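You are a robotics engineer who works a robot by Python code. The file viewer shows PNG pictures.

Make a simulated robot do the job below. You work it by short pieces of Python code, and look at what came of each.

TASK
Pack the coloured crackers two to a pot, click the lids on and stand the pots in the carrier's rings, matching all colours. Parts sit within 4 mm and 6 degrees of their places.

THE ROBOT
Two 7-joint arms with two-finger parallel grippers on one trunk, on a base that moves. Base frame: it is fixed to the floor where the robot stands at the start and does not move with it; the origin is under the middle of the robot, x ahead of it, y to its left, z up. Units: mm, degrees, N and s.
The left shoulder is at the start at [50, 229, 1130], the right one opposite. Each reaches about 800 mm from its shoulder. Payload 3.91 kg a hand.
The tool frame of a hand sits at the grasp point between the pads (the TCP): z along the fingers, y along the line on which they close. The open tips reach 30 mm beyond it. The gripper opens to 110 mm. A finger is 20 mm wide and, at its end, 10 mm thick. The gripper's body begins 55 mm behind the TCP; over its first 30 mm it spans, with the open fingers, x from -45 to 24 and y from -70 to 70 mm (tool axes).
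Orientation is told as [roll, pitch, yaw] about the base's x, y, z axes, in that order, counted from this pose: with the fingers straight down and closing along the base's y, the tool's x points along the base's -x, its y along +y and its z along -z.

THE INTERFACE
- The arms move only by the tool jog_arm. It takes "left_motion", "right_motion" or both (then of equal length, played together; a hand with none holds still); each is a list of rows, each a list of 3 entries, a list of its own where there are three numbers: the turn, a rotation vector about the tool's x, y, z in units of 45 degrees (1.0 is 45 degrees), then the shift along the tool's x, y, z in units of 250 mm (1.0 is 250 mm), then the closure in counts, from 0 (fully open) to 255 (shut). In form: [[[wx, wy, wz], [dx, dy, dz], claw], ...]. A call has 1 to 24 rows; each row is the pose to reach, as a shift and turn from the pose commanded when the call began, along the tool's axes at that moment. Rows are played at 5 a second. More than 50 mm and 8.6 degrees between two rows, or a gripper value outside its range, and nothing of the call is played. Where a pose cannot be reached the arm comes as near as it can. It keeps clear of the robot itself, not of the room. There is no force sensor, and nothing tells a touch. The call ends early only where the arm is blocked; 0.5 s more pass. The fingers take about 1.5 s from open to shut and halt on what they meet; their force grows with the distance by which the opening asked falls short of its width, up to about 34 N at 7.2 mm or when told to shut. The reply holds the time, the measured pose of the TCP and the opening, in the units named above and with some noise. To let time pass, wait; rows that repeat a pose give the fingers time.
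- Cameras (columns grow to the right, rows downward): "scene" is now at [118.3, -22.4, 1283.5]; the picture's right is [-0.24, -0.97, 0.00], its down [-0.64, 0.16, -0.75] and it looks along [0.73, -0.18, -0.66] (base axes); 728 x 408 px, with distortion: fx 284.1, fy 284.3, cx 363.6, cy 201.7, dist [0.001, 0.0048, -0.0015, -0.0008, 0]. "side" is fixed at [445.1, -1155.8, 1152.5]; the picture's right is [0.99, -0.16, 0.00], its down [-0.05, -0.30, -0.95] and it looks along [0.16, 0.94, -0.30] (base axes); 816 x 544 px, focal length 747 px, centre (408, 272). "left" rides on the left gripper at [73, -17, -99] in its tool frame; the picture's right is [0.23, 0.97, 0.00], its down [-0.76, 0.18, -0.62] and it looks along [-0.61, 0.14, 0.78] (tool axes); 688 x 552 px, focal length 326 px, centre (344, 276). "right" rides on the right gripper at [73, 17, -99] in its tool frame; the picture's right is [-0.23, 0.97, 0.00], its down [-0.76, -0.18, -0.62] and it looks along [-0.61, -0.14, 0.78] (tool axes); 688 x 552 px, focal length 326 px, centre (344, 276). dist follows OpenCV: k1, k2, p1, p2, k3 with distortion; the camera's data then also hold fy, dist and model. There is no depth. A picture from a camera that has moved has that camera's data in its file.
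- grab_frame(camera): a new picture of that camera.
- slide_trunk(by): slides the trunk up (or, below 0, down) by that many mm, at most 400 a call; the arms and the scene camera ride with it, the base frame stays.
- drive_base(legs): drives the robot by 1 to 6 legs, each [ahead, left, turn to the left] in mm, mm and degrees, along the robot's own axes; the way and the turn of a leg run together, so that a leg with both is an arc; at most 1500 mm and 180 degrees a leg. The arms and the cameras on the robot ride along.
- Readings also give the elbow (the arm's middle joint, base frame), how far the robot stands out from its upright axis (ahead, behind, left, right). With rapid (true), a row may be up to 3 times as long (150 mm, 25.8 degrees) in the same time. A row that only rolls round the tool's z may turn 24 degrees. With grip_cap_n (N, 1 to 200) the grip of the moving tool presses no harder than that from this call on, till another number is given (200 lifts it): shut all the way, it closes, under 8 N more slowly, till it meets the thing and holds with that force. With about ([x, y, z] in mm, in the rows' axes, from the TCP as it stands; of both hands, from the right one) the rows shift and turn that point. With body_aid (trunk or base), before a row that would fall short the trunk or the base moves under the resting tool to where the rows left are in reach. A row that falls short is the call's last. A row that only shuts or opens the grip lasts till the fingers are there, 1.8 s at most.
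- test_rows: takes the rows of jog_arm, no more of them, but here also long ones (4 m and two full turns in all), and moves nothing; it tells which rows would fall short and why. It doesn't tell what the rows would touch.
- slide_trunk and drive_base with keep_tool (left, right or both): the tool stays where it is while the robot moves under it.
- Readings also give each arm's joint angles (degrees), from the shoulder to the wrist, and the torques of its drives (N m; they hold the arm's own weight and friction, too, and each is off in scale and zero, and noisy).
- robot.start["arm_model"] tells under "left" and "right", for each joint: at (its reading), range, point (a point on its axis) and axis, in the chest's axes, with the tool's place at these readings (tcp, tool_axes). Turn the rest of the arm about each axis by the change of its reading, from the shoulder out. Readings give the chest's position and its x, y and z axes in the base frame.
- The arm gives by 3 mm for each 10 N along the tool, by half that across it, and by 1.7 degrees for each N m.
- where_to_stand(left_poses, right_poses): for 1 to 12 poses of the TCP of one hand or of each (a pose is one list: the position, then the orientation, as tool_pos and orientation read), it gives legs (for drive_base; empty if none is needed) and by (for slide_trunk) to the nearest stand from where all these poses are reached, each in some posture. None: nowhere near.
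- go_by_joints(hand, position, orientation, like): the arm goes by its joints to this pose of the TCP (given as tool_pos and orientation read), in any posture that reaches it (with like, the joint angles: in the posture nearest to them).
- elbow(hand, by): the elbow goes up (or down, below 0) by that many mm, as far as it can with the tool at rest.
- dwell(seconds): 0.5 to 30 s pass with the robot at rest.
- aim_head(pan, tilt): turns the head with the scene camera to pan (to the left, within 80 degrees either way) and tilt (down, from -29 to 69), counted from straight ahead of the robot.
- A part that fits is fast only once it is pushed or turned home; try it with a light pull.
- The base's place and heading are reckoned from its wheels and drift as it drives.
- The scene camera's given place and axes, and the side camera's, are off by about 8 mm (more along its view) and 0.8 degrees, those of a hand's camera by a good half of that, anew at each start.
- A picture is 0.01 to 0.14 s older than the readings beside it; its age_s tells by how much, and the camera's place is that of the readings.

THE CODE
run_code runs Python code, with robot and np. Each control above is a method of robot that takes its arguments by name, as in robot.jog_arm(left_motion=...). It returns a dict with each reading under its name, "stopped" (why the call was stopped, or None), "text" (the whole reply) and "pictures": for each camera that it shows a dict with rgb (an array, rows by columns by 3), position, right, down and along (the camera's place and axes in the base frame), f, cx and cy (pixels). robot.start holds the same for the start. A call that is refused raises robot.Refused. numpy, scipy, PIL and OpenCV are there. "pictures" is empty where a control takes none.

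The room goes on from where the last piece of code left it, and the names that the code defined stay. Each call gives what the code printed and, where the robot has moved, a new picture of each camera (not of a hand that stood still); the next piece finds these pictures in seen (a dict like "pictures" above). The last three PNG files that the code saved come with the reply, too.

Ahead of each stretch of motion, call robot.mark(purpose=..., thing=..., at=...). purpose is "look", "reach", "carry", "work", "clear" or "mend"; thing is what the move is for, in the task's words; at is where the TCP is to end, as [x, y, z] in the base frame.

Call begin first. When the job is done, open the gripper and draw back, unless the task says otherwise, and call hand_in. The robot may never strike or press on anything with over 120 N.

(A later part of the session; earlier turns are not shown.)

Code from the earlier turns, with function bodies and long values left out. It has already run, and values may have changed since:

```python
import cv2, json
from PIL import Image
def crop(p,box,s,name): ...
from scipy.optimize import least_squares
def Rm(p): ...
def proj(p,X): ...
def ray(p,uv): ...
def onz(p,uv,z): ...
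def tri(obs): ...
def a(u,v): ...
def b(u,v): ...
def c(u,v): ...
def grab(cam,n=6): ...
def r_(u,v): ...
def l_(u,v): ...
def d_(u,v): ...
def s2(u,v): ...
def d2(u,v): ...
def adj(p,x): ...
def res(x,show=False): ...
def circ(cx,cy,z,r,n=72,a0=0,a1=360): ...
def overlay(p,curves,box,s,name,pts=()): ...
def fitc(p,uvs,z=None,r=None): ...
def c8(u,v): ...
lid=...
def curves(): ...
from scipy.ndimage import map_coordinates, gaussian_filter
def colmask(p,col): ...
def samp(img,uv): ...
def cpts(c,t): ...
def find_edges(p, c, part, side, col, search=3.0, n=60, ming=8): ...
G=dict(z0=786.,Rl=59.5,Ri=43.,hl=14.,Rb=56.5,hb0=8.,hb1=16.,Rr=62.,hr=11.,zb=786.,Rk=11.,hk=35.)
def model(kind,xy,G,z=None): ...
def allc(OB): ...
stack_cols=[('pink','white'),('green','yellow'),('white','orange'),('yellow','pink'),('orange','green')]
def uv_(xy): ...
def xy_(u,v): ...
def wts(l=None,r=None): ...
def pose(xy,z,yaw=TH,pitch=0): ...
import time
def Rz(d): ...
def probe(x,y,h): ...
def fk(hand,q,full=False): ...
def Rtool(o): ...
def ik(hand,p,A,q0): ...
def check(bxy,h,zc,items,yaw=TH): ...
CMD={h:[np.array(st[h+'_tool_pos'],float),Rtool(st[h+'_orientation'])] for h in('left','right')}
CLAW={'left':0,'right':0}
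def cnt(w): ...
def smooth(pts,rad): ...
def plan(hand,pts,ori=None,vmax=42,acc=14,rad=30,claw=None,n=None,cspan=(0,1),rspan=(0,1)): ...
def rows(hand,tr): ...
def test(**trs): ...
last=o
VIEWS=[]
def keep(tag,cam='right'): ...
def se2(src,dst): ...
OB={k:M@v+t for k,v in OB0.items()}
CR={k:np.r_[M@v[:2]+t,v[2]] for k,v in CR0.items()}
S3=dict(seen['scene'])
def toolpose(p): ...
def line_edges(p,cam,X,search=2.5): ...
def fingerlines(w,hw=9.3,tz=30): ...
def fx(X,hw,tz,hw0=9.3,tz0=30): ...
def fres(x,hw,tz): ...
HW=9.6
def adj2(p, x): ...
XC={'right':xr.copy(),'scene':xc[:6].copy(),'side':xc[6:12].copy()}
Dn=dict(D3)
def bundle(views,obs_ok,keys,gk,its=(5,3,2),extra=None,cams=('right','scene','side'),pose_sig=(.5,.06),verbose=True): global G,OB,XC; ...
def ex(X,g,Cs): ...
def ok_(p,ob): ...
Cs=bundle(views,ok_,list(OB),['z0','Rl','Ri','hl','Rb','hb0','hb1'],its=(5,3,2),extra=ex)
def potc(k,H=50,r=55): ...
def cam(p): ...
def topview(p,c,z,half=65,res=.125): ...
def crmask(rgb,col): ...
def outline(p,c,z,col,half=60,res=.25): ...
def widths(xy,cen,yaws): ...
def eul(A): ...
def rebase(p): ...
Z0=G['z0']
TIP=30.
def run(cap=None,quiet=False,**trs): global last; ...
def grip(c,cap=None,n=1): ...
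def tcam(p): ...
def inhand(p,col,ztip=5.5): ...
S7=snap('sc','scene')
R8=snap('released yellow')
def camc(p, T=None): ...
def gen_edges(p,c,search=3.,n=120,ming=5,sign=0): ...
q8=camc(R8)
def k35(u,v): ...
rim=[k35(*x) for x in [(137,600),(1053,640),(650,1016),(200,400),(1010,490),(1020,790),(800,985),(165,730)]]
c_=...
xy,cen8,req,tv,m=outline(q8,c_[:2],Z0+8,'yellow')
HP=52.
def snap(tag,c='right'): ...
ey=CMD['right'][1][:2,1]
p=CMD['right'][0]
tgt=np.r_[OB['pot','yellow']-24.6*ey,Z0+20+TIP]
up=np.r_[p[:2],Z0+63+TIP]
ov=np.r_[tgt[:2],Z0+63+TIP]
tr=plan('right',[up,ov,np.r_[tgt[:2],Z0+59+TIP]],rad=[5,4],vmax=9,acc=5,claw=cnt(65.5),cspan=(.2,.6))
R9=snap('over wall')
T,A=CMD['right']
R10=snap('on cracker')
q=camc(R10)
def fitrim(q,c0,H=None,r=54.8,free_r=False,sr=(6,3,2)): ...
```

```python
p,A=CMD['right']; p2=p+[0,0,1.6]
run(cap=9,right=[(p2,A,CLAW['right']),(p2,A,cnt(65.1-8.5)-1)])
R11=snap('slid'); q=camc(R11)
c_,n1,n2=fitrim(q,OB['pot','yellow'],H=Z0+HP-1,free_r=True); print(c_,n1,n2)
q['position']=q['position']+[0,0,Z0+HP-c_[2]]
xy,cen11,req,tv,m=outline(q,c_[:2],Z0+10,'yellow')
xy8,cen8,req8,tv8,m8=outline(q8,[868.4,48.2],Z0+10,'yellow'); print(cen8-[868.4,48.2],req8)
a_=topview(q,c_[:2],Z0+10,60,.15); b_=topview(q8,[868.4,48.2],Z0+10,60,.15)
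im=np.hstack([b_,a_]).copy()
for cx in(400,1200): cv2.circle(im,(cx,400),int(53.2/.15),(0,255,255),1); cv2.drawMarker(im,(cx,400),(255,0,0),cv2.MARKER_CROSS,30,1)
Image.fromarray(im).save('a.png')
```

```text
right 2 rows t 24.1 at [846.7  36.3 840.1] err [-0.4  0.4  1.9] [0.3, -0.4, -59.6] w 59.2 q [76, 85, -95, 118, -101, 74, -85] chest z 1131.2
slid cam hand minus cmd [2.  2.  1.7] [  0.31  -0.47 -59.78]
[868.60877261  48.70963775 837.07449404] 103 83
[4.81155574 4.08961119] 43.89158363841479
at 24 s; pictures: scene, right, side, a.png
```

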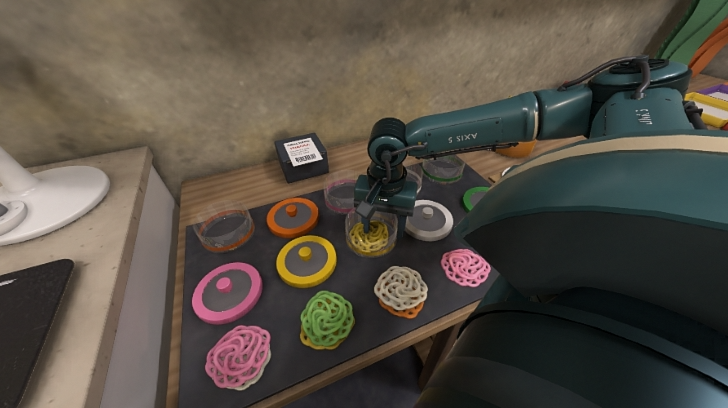

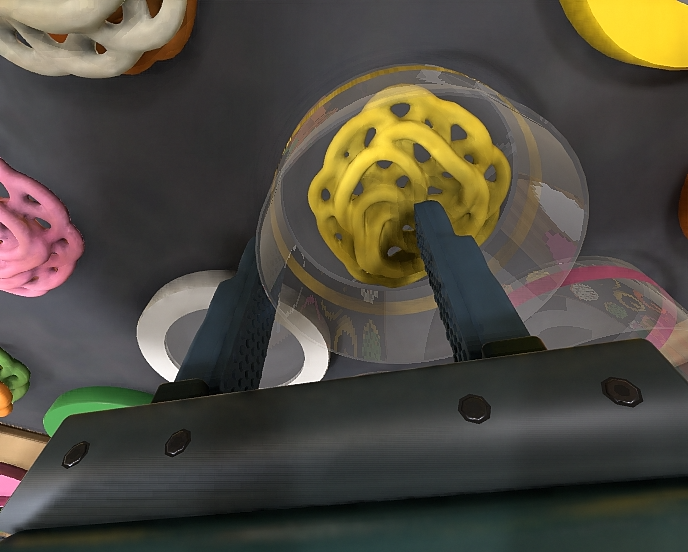

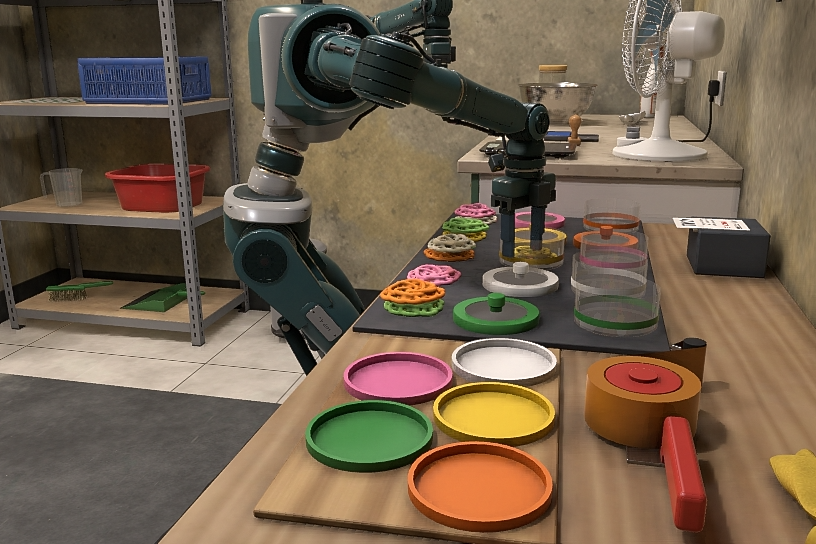

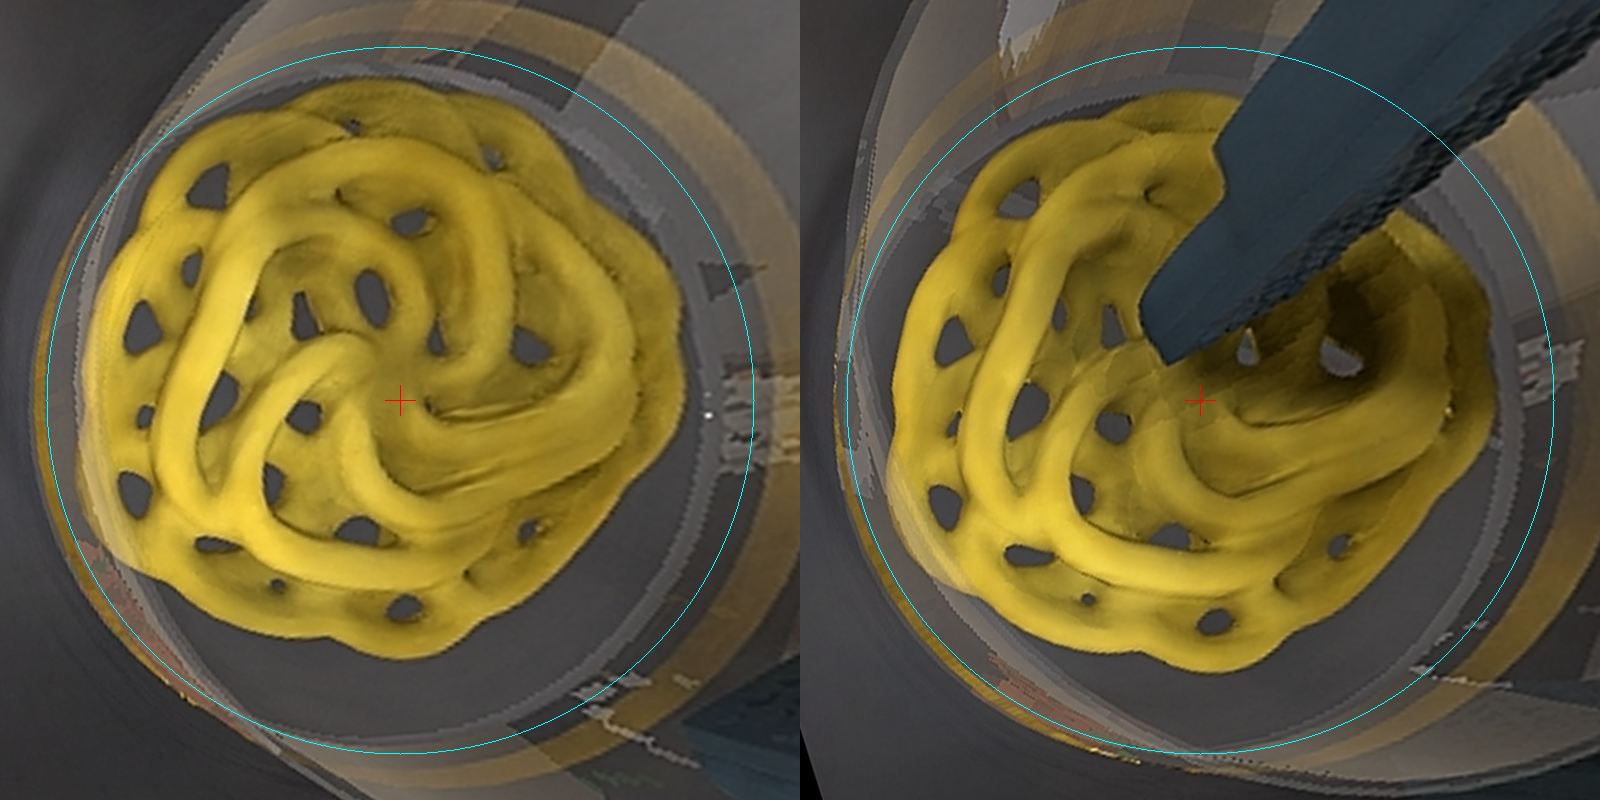

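```python
p,A=CMD['right']; p2=p+[0,0,.5]
run(cap=9,right=[(p2,A,CLAW['right']+8),(p2,A,CLAW['right']+8)])
R12=snap('slid2'); q=camc(R12)
c_,n1,n2=fitrim(q,OB['pot','yellow']+[1,1],H=Z0+HP-1,free_r=True); print(c_,n1,n2)
q['position']=q['position']+[0,0,Z0+HP-c_[2]]
a_=topview(q,c_[:2],Z0+10,60,.15)
im=np.hstack([b_,a_]).copy()
for cx in(400,1200): cv2.circle(im,(cx,400),int(53.2/.15),(0,255,255),1); cv2.drawMarker(im,(cx,400),(255,0,0),cv2.MARKER_CROSS,30,1)
Image.fromarray(im).save('a.png')
```

```text
right 2 rows t 24.9 at [846.2  35.4 840.4] err [-0.9 -0.5  1.7] [0.5, -0.4, -59.6] w 53.5 q [76, 86, -95, 118, -101, 73, -86] chest z 1131.2
slid2 cam hand minus cmd [1.6 1.5 1.1] [  0.61  -0.4  -59.74]
[871.69310028  49.24191282 836.42900585] 82 57
at 25 s; pictures: scene, right, side, a.png
```

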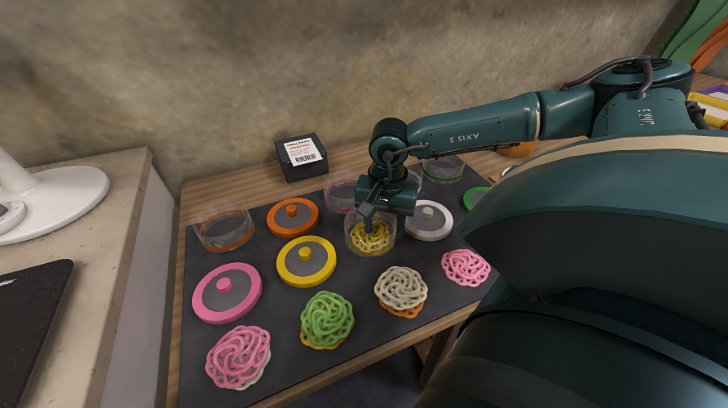

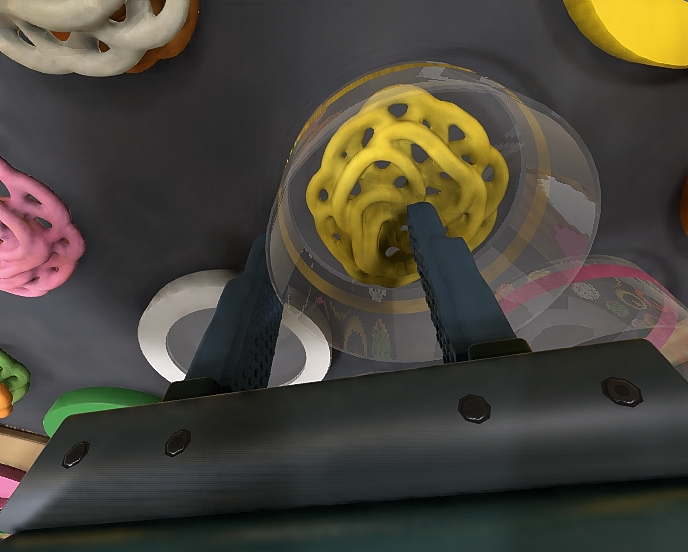

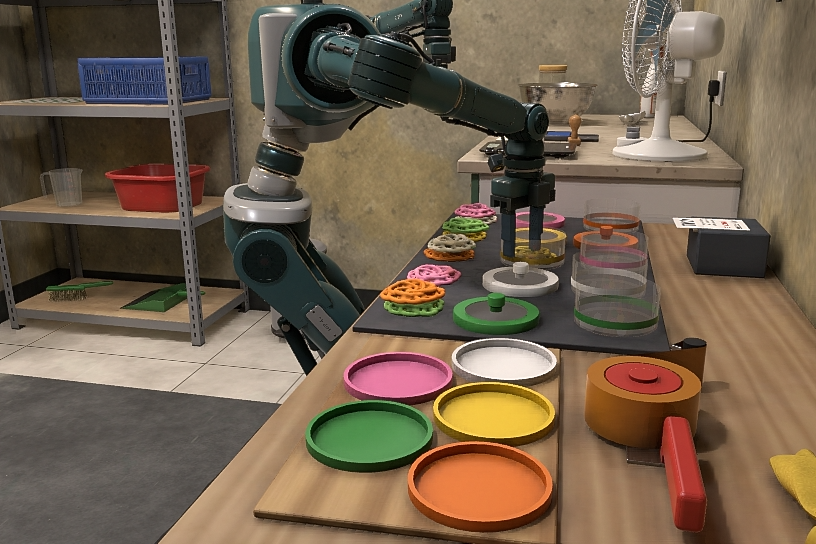

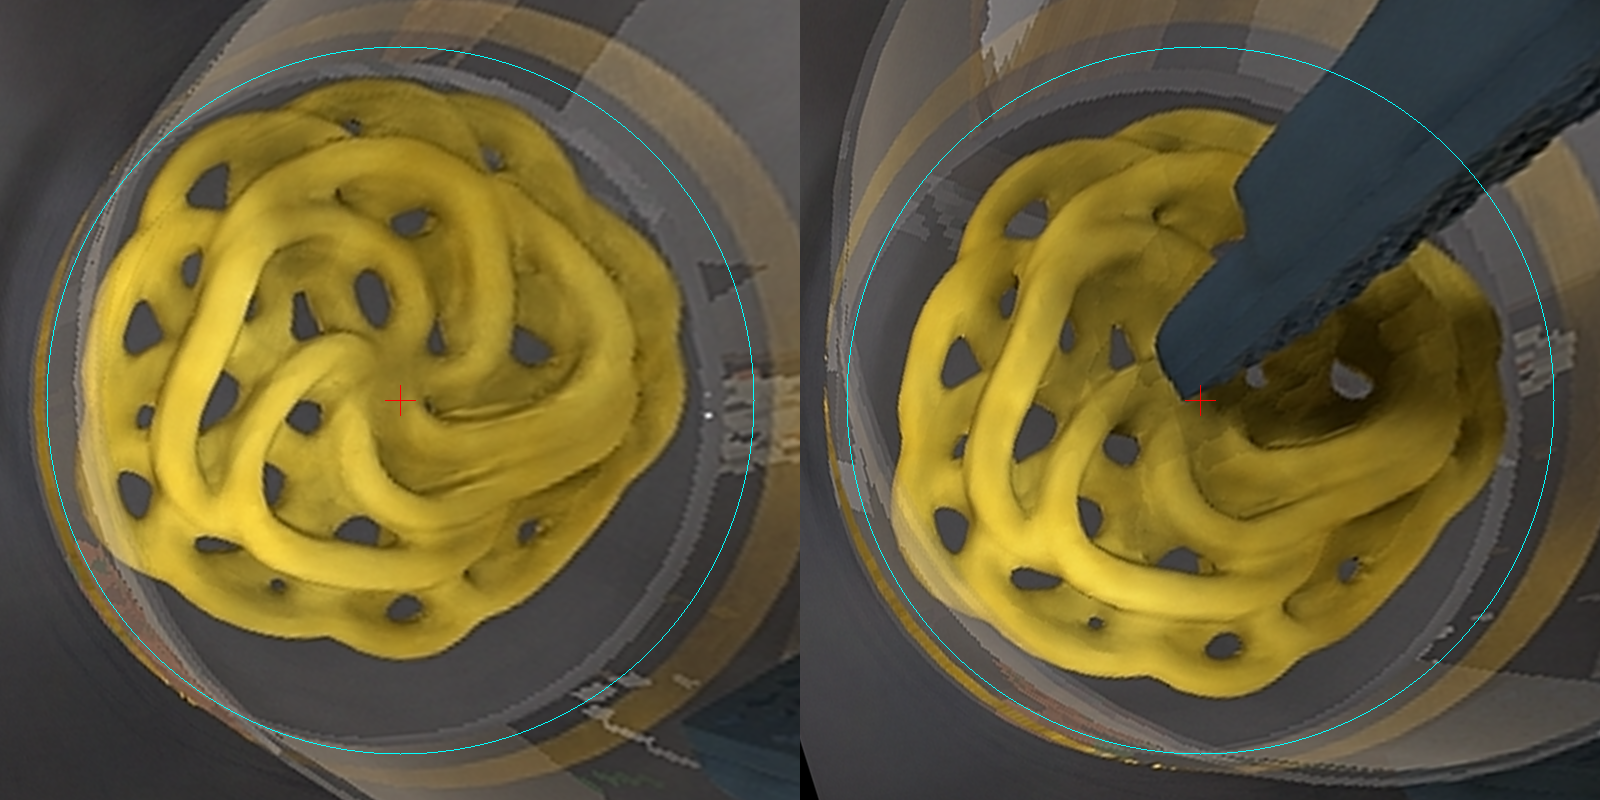

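```python
OB['pot','yellow']=np.array([871.5,49.8])
def survey(i,level,p=None,show=None):
    col=stack_cols[i][1-level]; p=snap('sc','scene') if p is None else p
    z=Z0+6+18*level
    xy,cen,req,tv,m=outline(cam(p) if p['cam']!='right' else camc(p),CR[i,1][:2],z,col)
    W=widths(xy,cen,range(-85,-44,5)); best=min(W,key=lambda w:w[2]+.05*abs(w[0]+60))
    print('stack',i,col,'centre',cen.round(1),'r',req.round(1),'yaw,width',best)
    if show:
        im=tv.copy(); im[cv2.morphologyEx(m.astype(np.uint8),cv2.MORPH_GRADIENT,np.ones((2,2)))>0]=(0,255,255); Image.fromarray(im).save(show)
    return cen,best
def zt(h): return Z0+h+TIP
def reach(cen,best,level,name,first=None,top=72,zover=None,go=True):
    yaw,_,wd,off=best; ey=np.array([-np.sin(np.radians(yaw)),np.cos(np.radians(yaw))])
    tgt=np.r_[cen+off*ey,zt(19 if level else 2)]; p=CMD['right'][0]
    pts=(first or [])+[np.r_[(first[-1] if first else p)[:2],zt(top)],np.r_[tgt[:2],zt(zover or top-4)],tgt]
    rad=[2]*len(first or [])+[12,28 if level else 40]
    tr=plan('right',pts,ori=[0,0,yaw],rad=rad,vmax=42,acc=10,claw=cnt(min(110,wd+15)),cspan=(.02,.5),rspan=(.15,.75))
    tr+=[(tr[-1][0],tr[-1][1],255)]
    tt=test(right=tr)['text']
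    if not tt.startswith('every'): print(tt); return None
    robot.mark(purpose='reach',thing=name,at=tgt.tolist())
    return run(cap=4,right=tr)
cen,best=survey(3,0,S7,'a.png'); survey(3,0)
p=CMD['right'][0]; ey=CMD['right'][1][:2,1]
robot.mark(purpose='clear',thing='yellow cracker',at=(p+[0,0,5]).tolist())
f1=np.r_[p[:2]-1.5*ey,p[2]+5]
# slow first lift, so the pot is not dragged
tr=[(np.r_[p[:2]-.5*ey,p[2]+2.5],CMD['right'][1],CLAW['right']),(f1,CMD['right'][1],CLAW['right'])]
CMD0=[x.copy() for x in CMD['right']]; CMD['right']=[f1,CMD0[1]]
yaw,_,wd,off=best; tgt=np.r_[cen,zt(2)]
tr+=plan('right',[np.r_[f1[:2],zt(76)],np.r_[tgt[:2],zt(68)],tgt],ori=[0,0,yaw],rad=[14,40],vmax=40,acc=9,claw=cnt(wd+15),cspan=(0,.35),rspan=(.25,.8))
CMD['right']=CMD0; tr+=[(tr[-1][0],tr[-1][1],255)]
tt=test(right=tr)['text']; print(len(tr),tt)
if tt.startswith('every'):
    robot.mark(purpose='reach',thing='pink cracker',at=tgt.tolist())
    run(cap=4,right=tr); Rg=snap('pink gripped'); mid,xy=inhand(Rg,'pink',4)
```

```text
stack 3 pink centre [683.4 -18.2] r 45.9 yaw,width (-85, np.float64(91.3), np.float64(91.5), np.float64(2.3))
stack 3 pink centre [681.2 -17.9] r 44.9 yaw,width (-85, np.float64(90.4), np.float64(90.4), np.float64(2.4))
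14 every row is in reach
right 14 rows t 30.0 at [683.3 -17.8 819.6] err [-0.1  0.4  1. ] [0.0, -0.2, -84.8] w 89.1 q [80, 118, -113, 133, -110, 64, -76] chest z 1131.5
pink gripped cam hand minus cmd [ 0.7  2.2 -1.5] [ 4.000e-02 -2.800e-01 -8.495e+01]
in hand: centroid [-5.8 -3.2] r 39.0 circle -1.9 -5.0 48.5 max r from mid 49.7
at 30 s; pictures: scene, right, side, a.png
```

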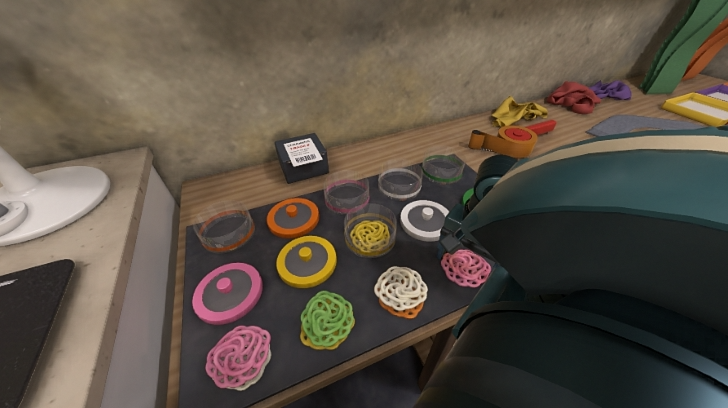

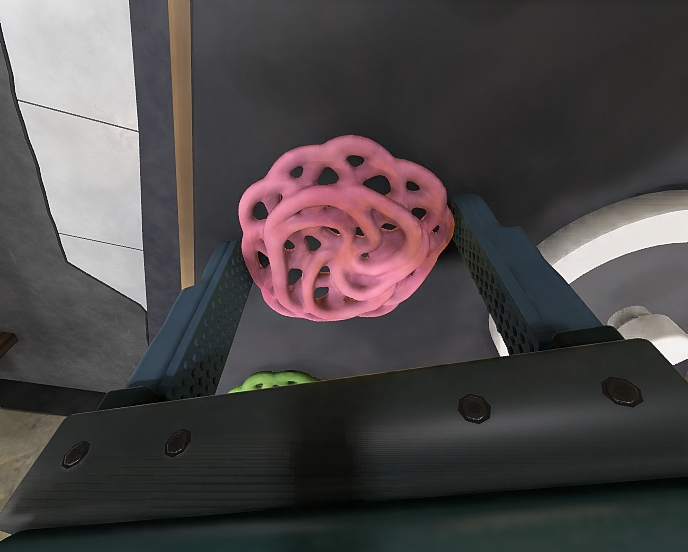

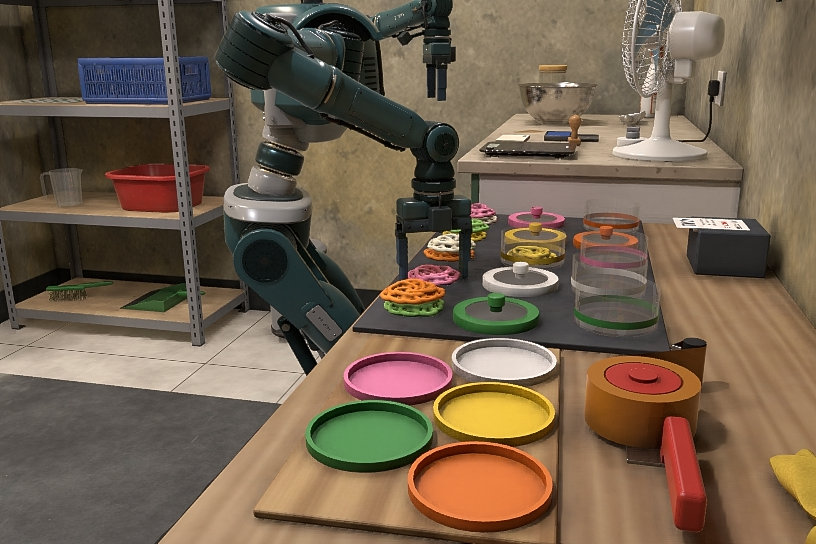

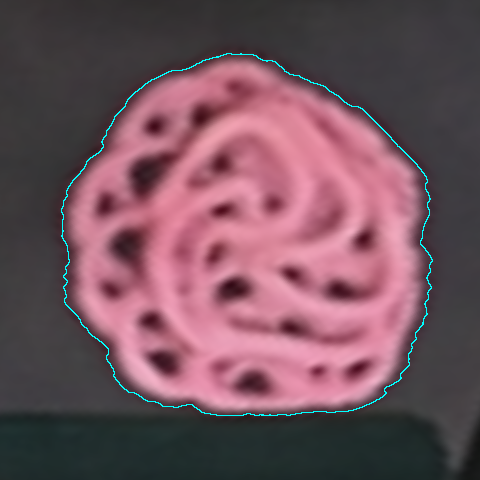

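```python
def crmask(rgb,col):
    h=cv2.cvtColor(rgb,cv2.COLOR_RGB2HSV).astype(float); H=h[...,0]
    if col=='white': return (h[...,1]<95)&(h[...,2]>125)
    if col=='pink': return ((H>=150)|(H<=9))&(h[...,1]>70)&(h[...,2]>65)
    lo,hi={'green':(33,75),'yellow':(17,33),'orange':(3,19)}[col]
    return (H>=lo)&(H<=hi)&(h[...,1]>{'green':80,'yellow':120,'orange':140}[col])&(h[...,2]>50)
def inhand(p,col,ztip=5.,show='a.png'):
    xy,cen,req,tv,m=outline(tcam(p),[0,0],-TIP+ztip,col)
    (mx,my),mr=cv2.minEnclosingCircle(xy.astype(np.float32)); mid=.8*cen+.2*np.array([mx,my])
    print('in hand: centroid',cen.round(1),'r',req.round(1),'circle',round(mx,1),round(my,1),round(mr,1),'max r from mid',np.hypot(*(xy-mid).T).max().round(1))
    if show:
        im=tv.copy(); im[cv2.morphologyEx(m.astype(np.uint8),cv2.MORPH_GRADIENT,np.ones((2,2)))>0]=(0,255,255); Image.fromarray(im).save(show)
    return mid,xy
def regist(q,keys,sig=(2,.15),sr=(3,2)):
    x=np.zeros(6)
    for s_ in sr:
        qq=adj(q,x); E=[]
        for ob in keys:
            for cc,part,side in model(ob[0],OB[ob],G):
                t_,uv,nr=find_edges(qq,cc,part,side,ob[1],s_,n=24)
                if len(t_)>3: E.append((cpts(cc,t_),uv,nr))
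        X,uv,nr=[np.concatenate([e[i] for e in E]) for i in range(3)]
        x=least_squares(lambda x:np.r_[((proj(adj(q,x),X)-uv)*nr).sum(1)/.6,x/np.repeat(sig,3)],x,loss='soft_l1').x
    return adj(q,x),x
LIDS=[('lid',k) for k in lid]
def survey(i,level,p=None,show=None):
    col=stack_cols[i][1-level]; p=snap('sc','scene') if p is None else p
    q=regist(cam(p),LIDS)[0] if p['cam']!='right' else camc(p)
    z=Z0+6.5+18*level
    xy,cen,req,tv,m=outline(q,CR[i,1][:2],z,col)
    W=widths(xy,cen,range(-85,-44,5)); best=min(W,key=lambda w:w[2]+.08*abs(w[0]+60))
    print('stack',i,col,'centre',cen.round(1),'r',req.round(1),'yaw,width',np.round(best,1))
    if show:
        im=tv.copy(); im[cv2.morphologyEx(m.astype(np.uint8),cv2.MORPH_GRADIENT,np.ones((2,2)))>0]=(0,255,255); Image.fromarray(im).save(show)
    return cen,best
mid,xy=inhand(Rg,'pink',4.5)
survey(3,0,S7)
for i in range(3): survey(i,1,S7); survey(i,1,S3)
for k in ('pink','white','orange','yellow'): print(k,OB['pot',k].round(1),fitrim(Cs[0],OB['pot',k],sr=(3,2)))
```

```text
in hand: centroid [-1.9 -2.4] r 44.2 circle -1.8 -4.5 48.1 max r from mid 49.2
stack 3 pink centre [683.6 -17.6] r 46.0 yaw,width [-85.   91.5  91.9   2. ]
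stack 0 pink centre [849.2 365.6] r 44.8 yaw,width [-75.   87.9  88.3  -0.9]
stack 0 pink centre [849.2 365.6] r 44.8 yaw,width [-75.   88.1  88.3  -1. ]
stack 1 green centre [796.4 237.3] r 44.5 yaw,width [-60.   88.8  88.8  -0.1]
stack 1 green centre [796.4 237.1] r 44.6 yaw,width [-60.   88.3  88.9   0.4]
stack 2 white centre [741.1 112. ] r 43.5 yaw,width [-85.   88.1  88.1  -1.9]
stack 2 white centre [741.4 112.2] r 43.6 yaw,width [-85.   88.1  88.1  -1.7]
pink [9.965e+02 5.000e-01] (array([ 9.95804189e+02, -1.65371991e-01,  8.38630279e+02]), 68, np.int64(29))
white [ 932.4 -127.1] (array([ 932.22168206, -127.26287309,  838.63092891]), 80, np.int64(66))
orange [1106.9  256.6] (array([1106.49714102,  256.97550734,  838.63096306]), 100, np.int64(66))
yellow [871.5  49.8] (array([874.28170284,  53.53077509, 838.63083413]), 51, np.int64(39))
at 30 s; pictures: a.png
```

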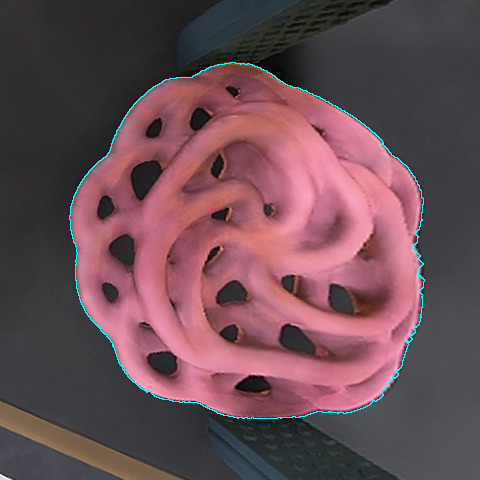

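```python
def carry(col,mid,name,h=55):
    p=CMD['right'][0]; tgt=np.r_[OB['pot',col]-mid,zt(h)]
    low=p[2]<zt(10)
    tr=plan('right',[np.r_[p[:2],zt(78)],np.r_[tgt[:2],zt(76)],tgt],rad=[30 if low else 32,25],vmax=42,acc=9)
    tt=test(right=tr)['text']
    if not tt.startswith('every'): print(tt); return None
    robot.mark(purpose='carry',thing=name,at=tgt.tolist())
    run(right=tr)
    return check_over(col)
def check_over(col,ztip=5.):
    Rp=snap('over '+col); mid,xy=inhand(Rp,col,ztip,show=None); q=camc(Rp)
    c_,n1,n2=fitrim(q,OB['pot',col],free_r=False,sr=(6,3,2)); cf=fitrim(q,c_[:2],free_r=True,sr=(3,2))
    err=CMD['right'][0][:2]+mid-c_[:2]
    print('rim',c_.round(1),n1,n2,'free height',cf[0].round(1),'cracker minus pot',err.round(1))
    P3=np.c_[xy+CMD['right'][0][:2],np.full(len(xy),Z0+HP)]
    overlay(q,[circ(*c_,54.8),(P3,(255,0,0))],(170,60,530,350),3.2,'a.png')
    return err,c_
err,c_=carry('pink',mid,'pink cracker')
```

```text
right 14 rows t 33.2 at [995.6   4.7 873.7] err [-2.8  1.4  2.1] [0.4, -0.4, -84.7] w 89.1 q [84, 63, -94, 81, -92, 80, -76] chest z 1130.6
over pink cam hand minus cmd [0.9 2.8 0.7] [  0.36  -0.38 -84.8 ]
in hand: centroid [-1.6 -2. ] r 44.1 circle -1.7 -3.9 47.8 max r from mid 48.9
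rim [ 9.960e+02 -2.000e-01  8.386e+02] 78 45 free height [ 9.960e+02 -3.000e-01  8.384e+02] cracker minus pot [0.8 1.1]
at 33 s; pictures: scene, right, side, a.png
```

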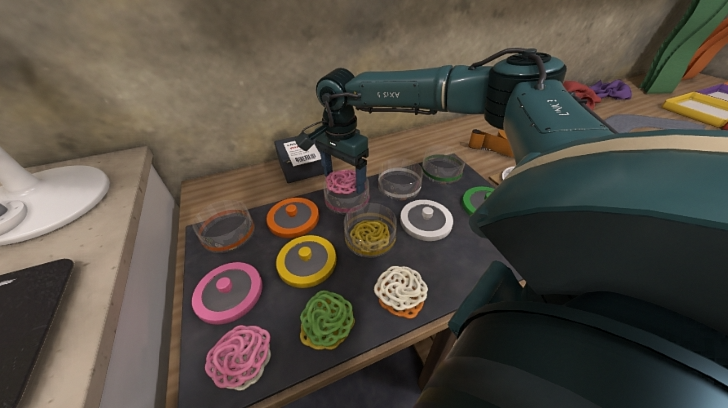

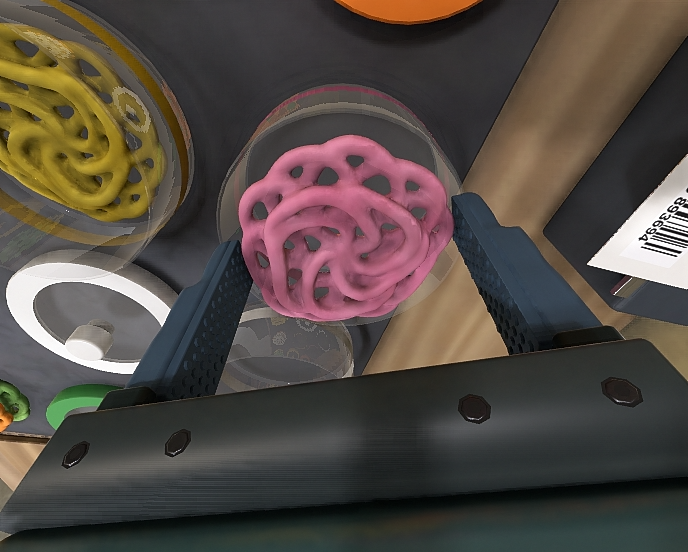

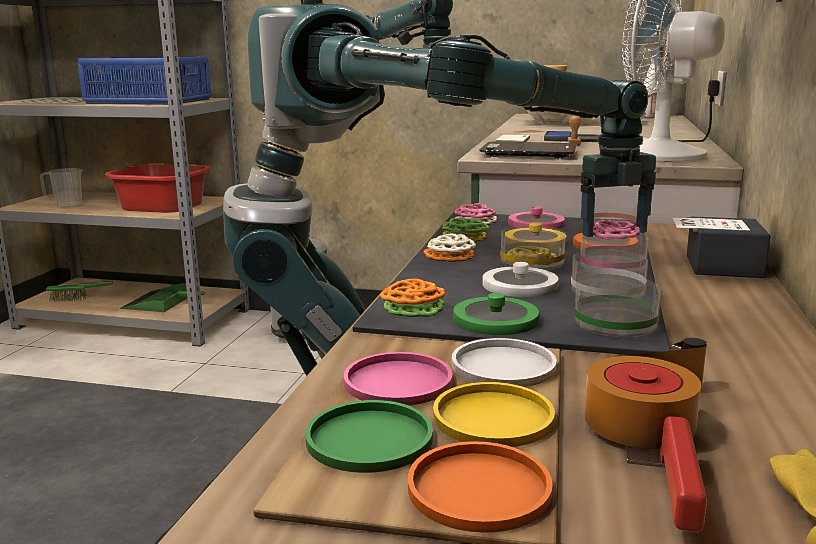

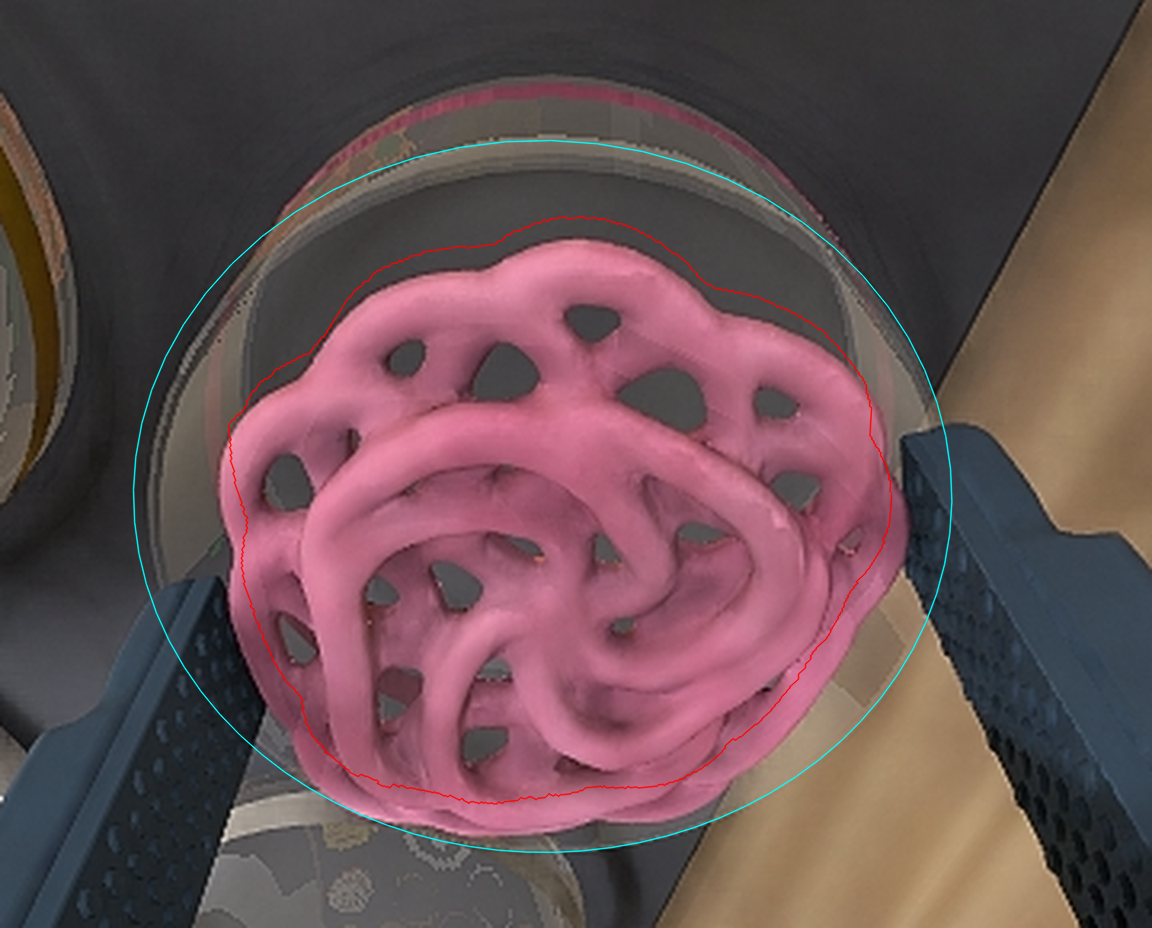

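```python
def rimscore(q,c,n=160,gimg=None):
    t=np.linspace(0,2*np.pi,n,endpoint=False); uv=proj(q,cpts(c,t)); ui=proj(q,cpts((c[0],c[1],c[2],c[3]-1),t))
    nr=ui-uv; nr/=np.linalg.norm(nr,axis=1)[:,None]
    d=samp(gimg,uv+.9*nr)-samp(gimg,uv-.9*nr); return np.clip(d,-6,14).mean()
def rimsearch(q,c0,dz=(-7,7),dxy=5):
    gimg=gaussian_filter(q['rgb'].astype(float).mean(2),.5); best=[]
    d=np.r_[c0[:2],Z0+HP]-q['position']; sl=d[:2]/d[2]
    for z in np.arange(dz[0],dz[1]+.1,.7):
        for x in np.arange(-dxy,dxy+.1,.5):
            for y in np.arange(-dxy,dxy+.1,.5):
                best.append((rimscore(q,(c0[0]+x,c0[1]+y,Z0+HP+z,54.8),100,gimg),c0[0]+x,c0[1]+y,Z0+HP+z))
    best.sort(reverse=True); return np.array(best[0])
Rp=snap('over pink b'); q=camc(Rp)
t0=time.time(); b1=rimsearch(q,OB['pot','pink']); print(b1.round(1),time.time()-t0)
cf=fitrim(q,b1[1:3],H=b1[3],free_r=True,sr=(1.5,1.5)); print(cf)
qq,x=regist(q,[('lid','white'),('lid','orange'),('lid','green')],sig=(5,.3),sr=(6,4,2)); print(x.round(2),(qq['position']-q['position']).round(1))
overlay(q,[circ(*cf[0],54.8)]+[(circ(*cc),(255,0,0)) for k in('white','orange','green') for cc,_,_ in model('lid',OB['lid',k],G)],(0,0,530,420),3,'a.png')
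Dp=snap('s','side'); T,A=CMD['right']
overlay(cam(Dp),[T+X@A.T for X in fingerlines(Rp['w'],HW)]+[(circ(*OB['pot','pink'],Z0+HP,54.8),(255,0,0))],(560,170,680,290),10,'b.png')
```

```text
over pink b cam hand minus cmd [0.9 2.8 0.7] [  0.36  -0.38 -84.8 ]
[  6.5 996.5  -1.5 837.2] 1.7378365993499756
(array([996.72513743,  -1.78701043, 836.98617775]), 82, np.int64(65))
[-0.03 -0.71 -3.29 -0.03  0.01  0.04] [0.3 2.6 2.1]
at 33 s; pictures: a.png, b.png
```

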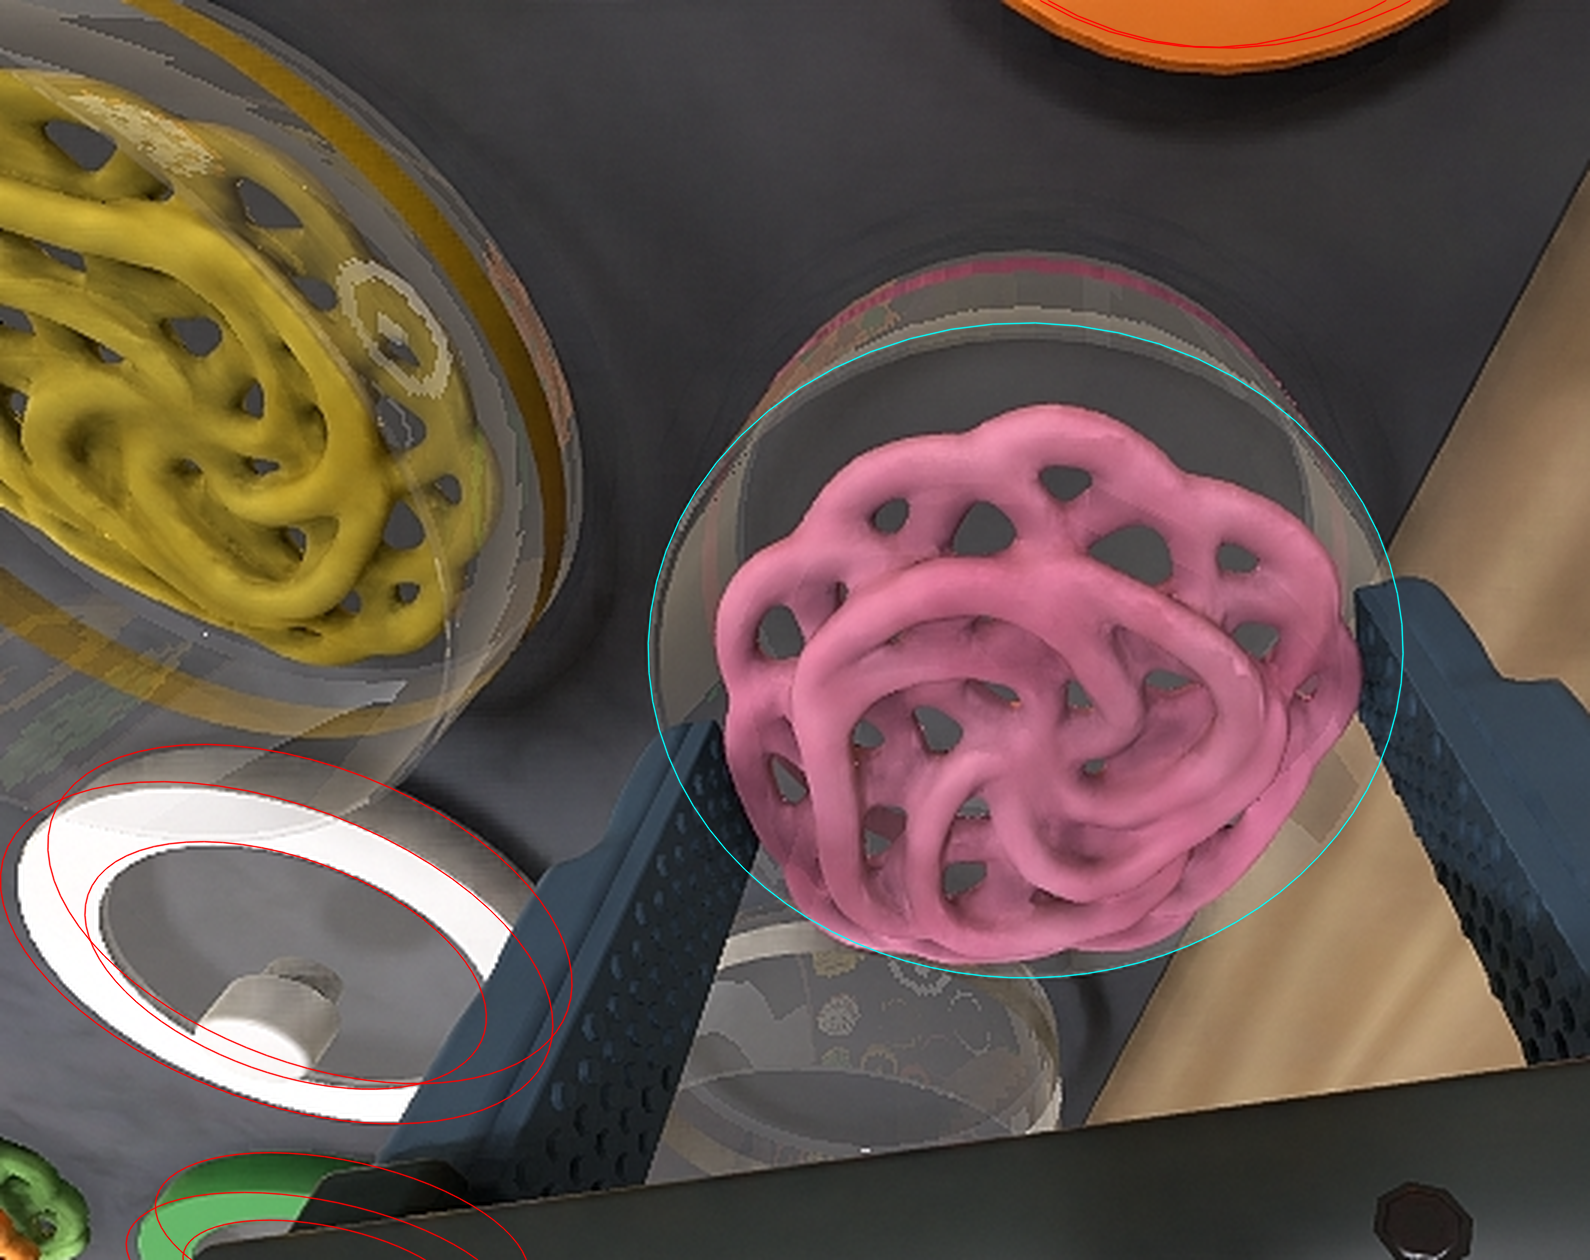

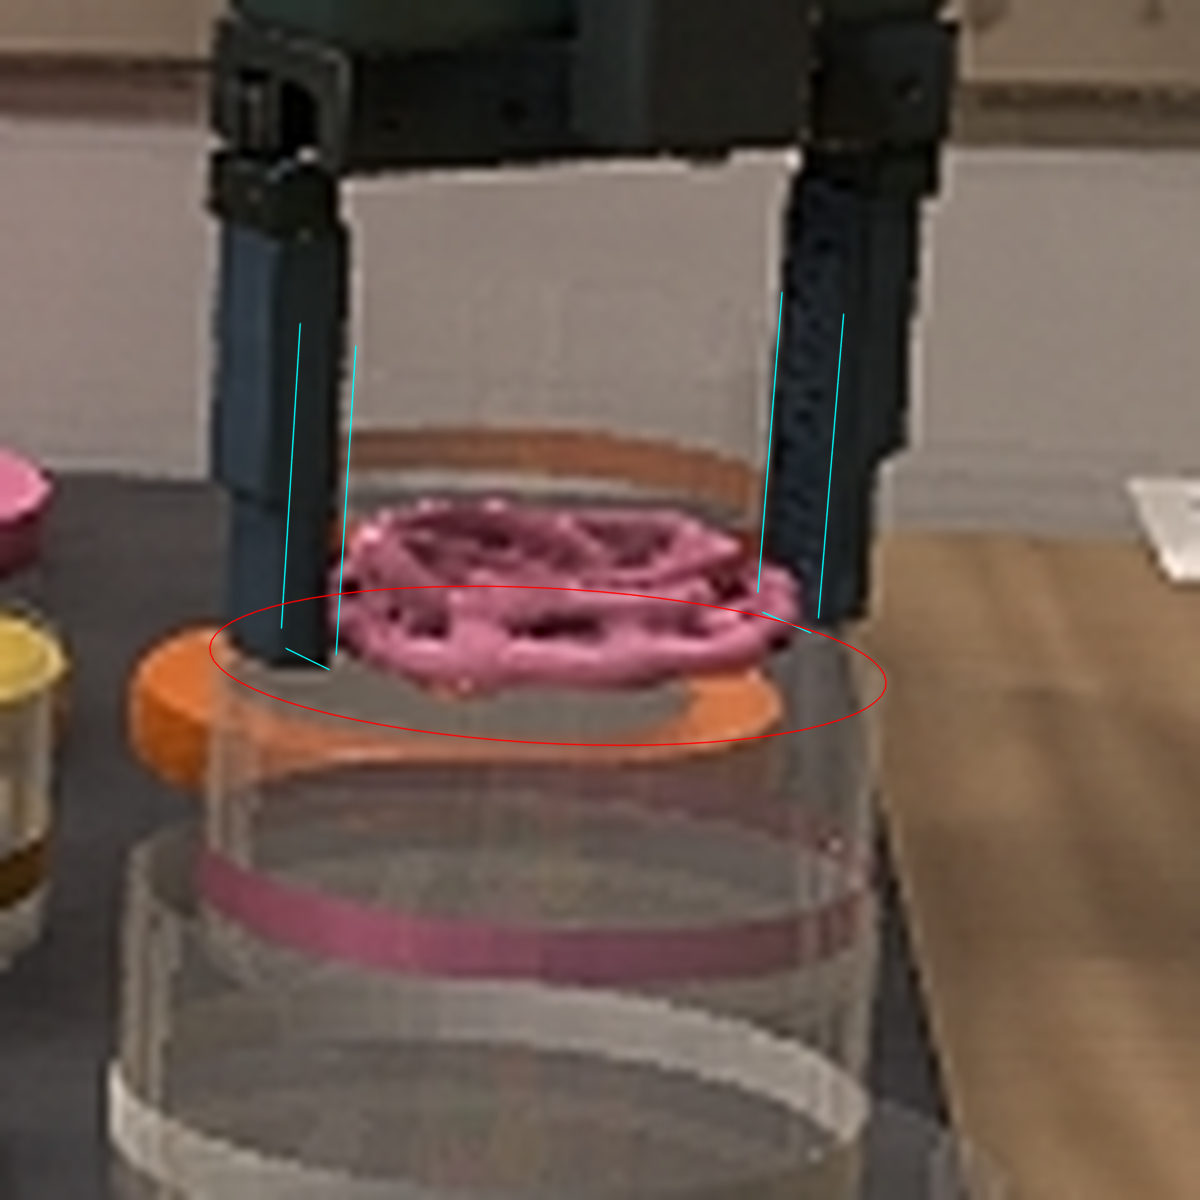

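```python
def rimfit(q,c0,**k):
    b1=rimsearch(q,c0,**k); cf=fitrim(q,b1[1:3],H=b1[3],free_r=True,sr=(1.5,1.5)); return cf[0],b1[0],cf[2]
def check_over(col,ztip=5.):
    Rp=snap('over '+col); mid,xy=inhand(Rp,col,ztip,show=None); q=camc(Rp)
    c_,sc,n2=rimfit(q,OB['pot',col])
    err=CMD['right'][0][:2]+mid-c_[:2]; gap=CMD['right'][0][2]-TIP-c_[2]
    print('rim',[round(float(v),1) for v in c_],'score',round(sc,1),n2,'cracker minus pot',err.round(1),'tips over rim',gap.round(1))
    P3=np.c_[xy+CMD['right'][0][:2],np.full(len(xy),c_[2])]
    overlay(q,[circ(*c_,54.8),(P3,(255,0,0))],(170,60,530,350),3,'a.png')
    return err,gap
p=CMD['right'][0]
run(right=plan('right',[p+[-.1,-2.4,-1.6]],vmax=5,acc=4))
err,gap=check_over('pink',4.5)
```

```text
right 1 rows t 33.8 at [996.7   2.3 872.8] err [-1.6  1.4  2.8] [0.4, -0.3, -84.9] w 89.1 q [84, 64, -94, 81, -92, 80, -77] chest z 1130.6
over pink cam hand minus cmd [1.5 4.2 0.8] [  0.32  -0.3  -84.79]
in hand: centroid [-1.6 -2.3] r 44.3 circle -1.6 -4.3 48.0 max r from mid 49.0
rim [996.7, -2.3, 836.6] score 6.6 62 cracker minus pot [0.  0.5] tips over rim 3.5
at 34 s; pictures: scene, side, a.png
```

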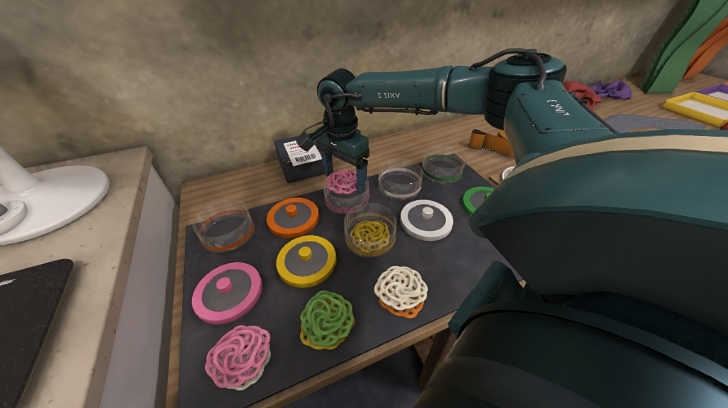

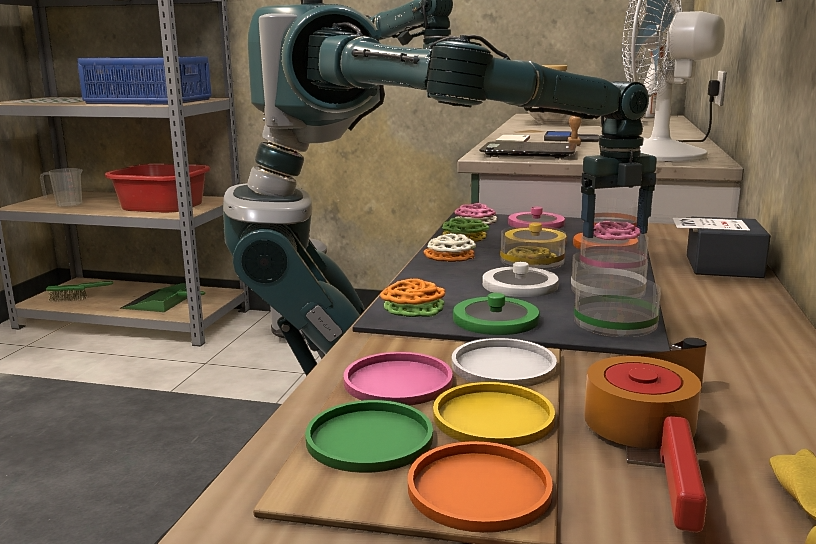

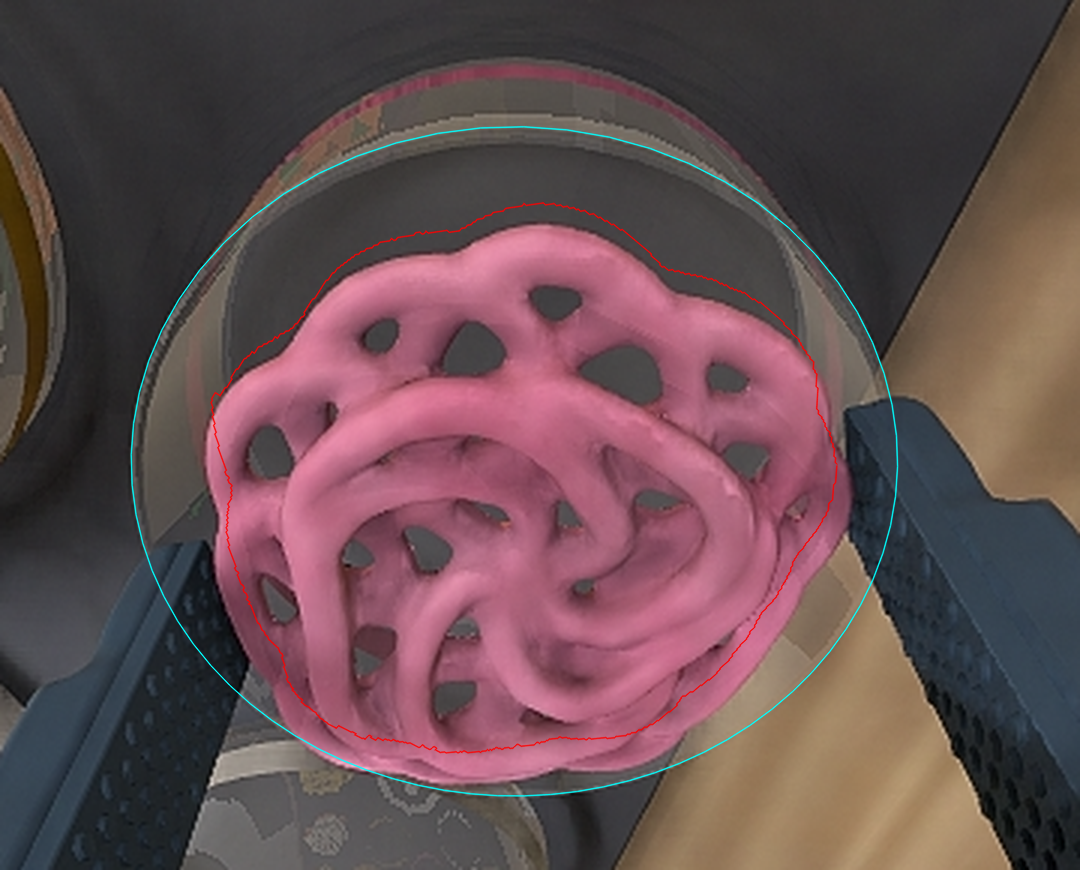

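```python
OFF={}
def release(col,level,dxy=(0,0),dz=0,wadd=11):
    p,A=CMD['right']; p2=p+np.r_[dxy,dz]; w=last['right_gripper_width']; tr=[]
    if np.linalg.norm(p2-p)>.1: tr=plan('right',[p2],vmax=6,acc=4)+[(p2,A,255)]*0
    tr+=[(p2,A,cnt(min(110,w+wadd)))]
    run(right=tr)
    return landed(col,level)
def landed(col,level):
    Rp=snap('landed '+col); q=camc(Rp); c_,sc,n2=rimfit(q,OB['pot',col])
    z=c_[2]-HP+10+18*level
    xy,cen,req,tv,m=outline(q,c_[:2],z,col,half=54.5); (mx,my),mr=cv2.minEnclosingCircle(xy.astype(np.float32))
    print('rim',[round(float(v),1) for v in c_],'score',round(sc,1),'landed off centre',(cen-c_[:2]).round(1),'r',req.round(1),'circle',(np.array([mx,my])-c_[:2]).round(1),round(mr,1))
    OFF[col]=np.r_[c_[:2]-OB['pot',col],c_[2]-Z0-HP]
    im=cv2.resize(tv,None,fx=2,fy=2,interpolation=cv2.INTER_CUBIC); m2=cv2.resize(m.astype(np.uint8),None,fx=2,fy=2)
    im[cv2.morphologyEx(m2,cv2.MORPH_GRADIENT,np.ones((2,2)))>0]=(0,255,255); n=im.shape[0]//2
    cv2.circle(im,(n,n),int(53.2*8),(255,0,0),1); Image.fromarray(im).save('b.png')
    return Rp
Rp=release('pink',0)
```

```text
right 1 rows t 34.4 at [996.7   2.2 872.7] err [-1.6  1.3  2.7] [0.4, -0.3, -84.9] w 100.0 q [84, 64, -94, 81, -92, 80, -77] chest z 1130.6
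landed pink cam hand minus cmd [1.5 4.1 0.7] [  0.31  -0.31 -84.8 ]
rim [996.5, -4.9, 834.5] score 7.2 landed off centre [0.1 2.6] r 44.8 circle [0.8 0.2] 48.5
at 34 s; pictures: scene, right, side, b.png
```

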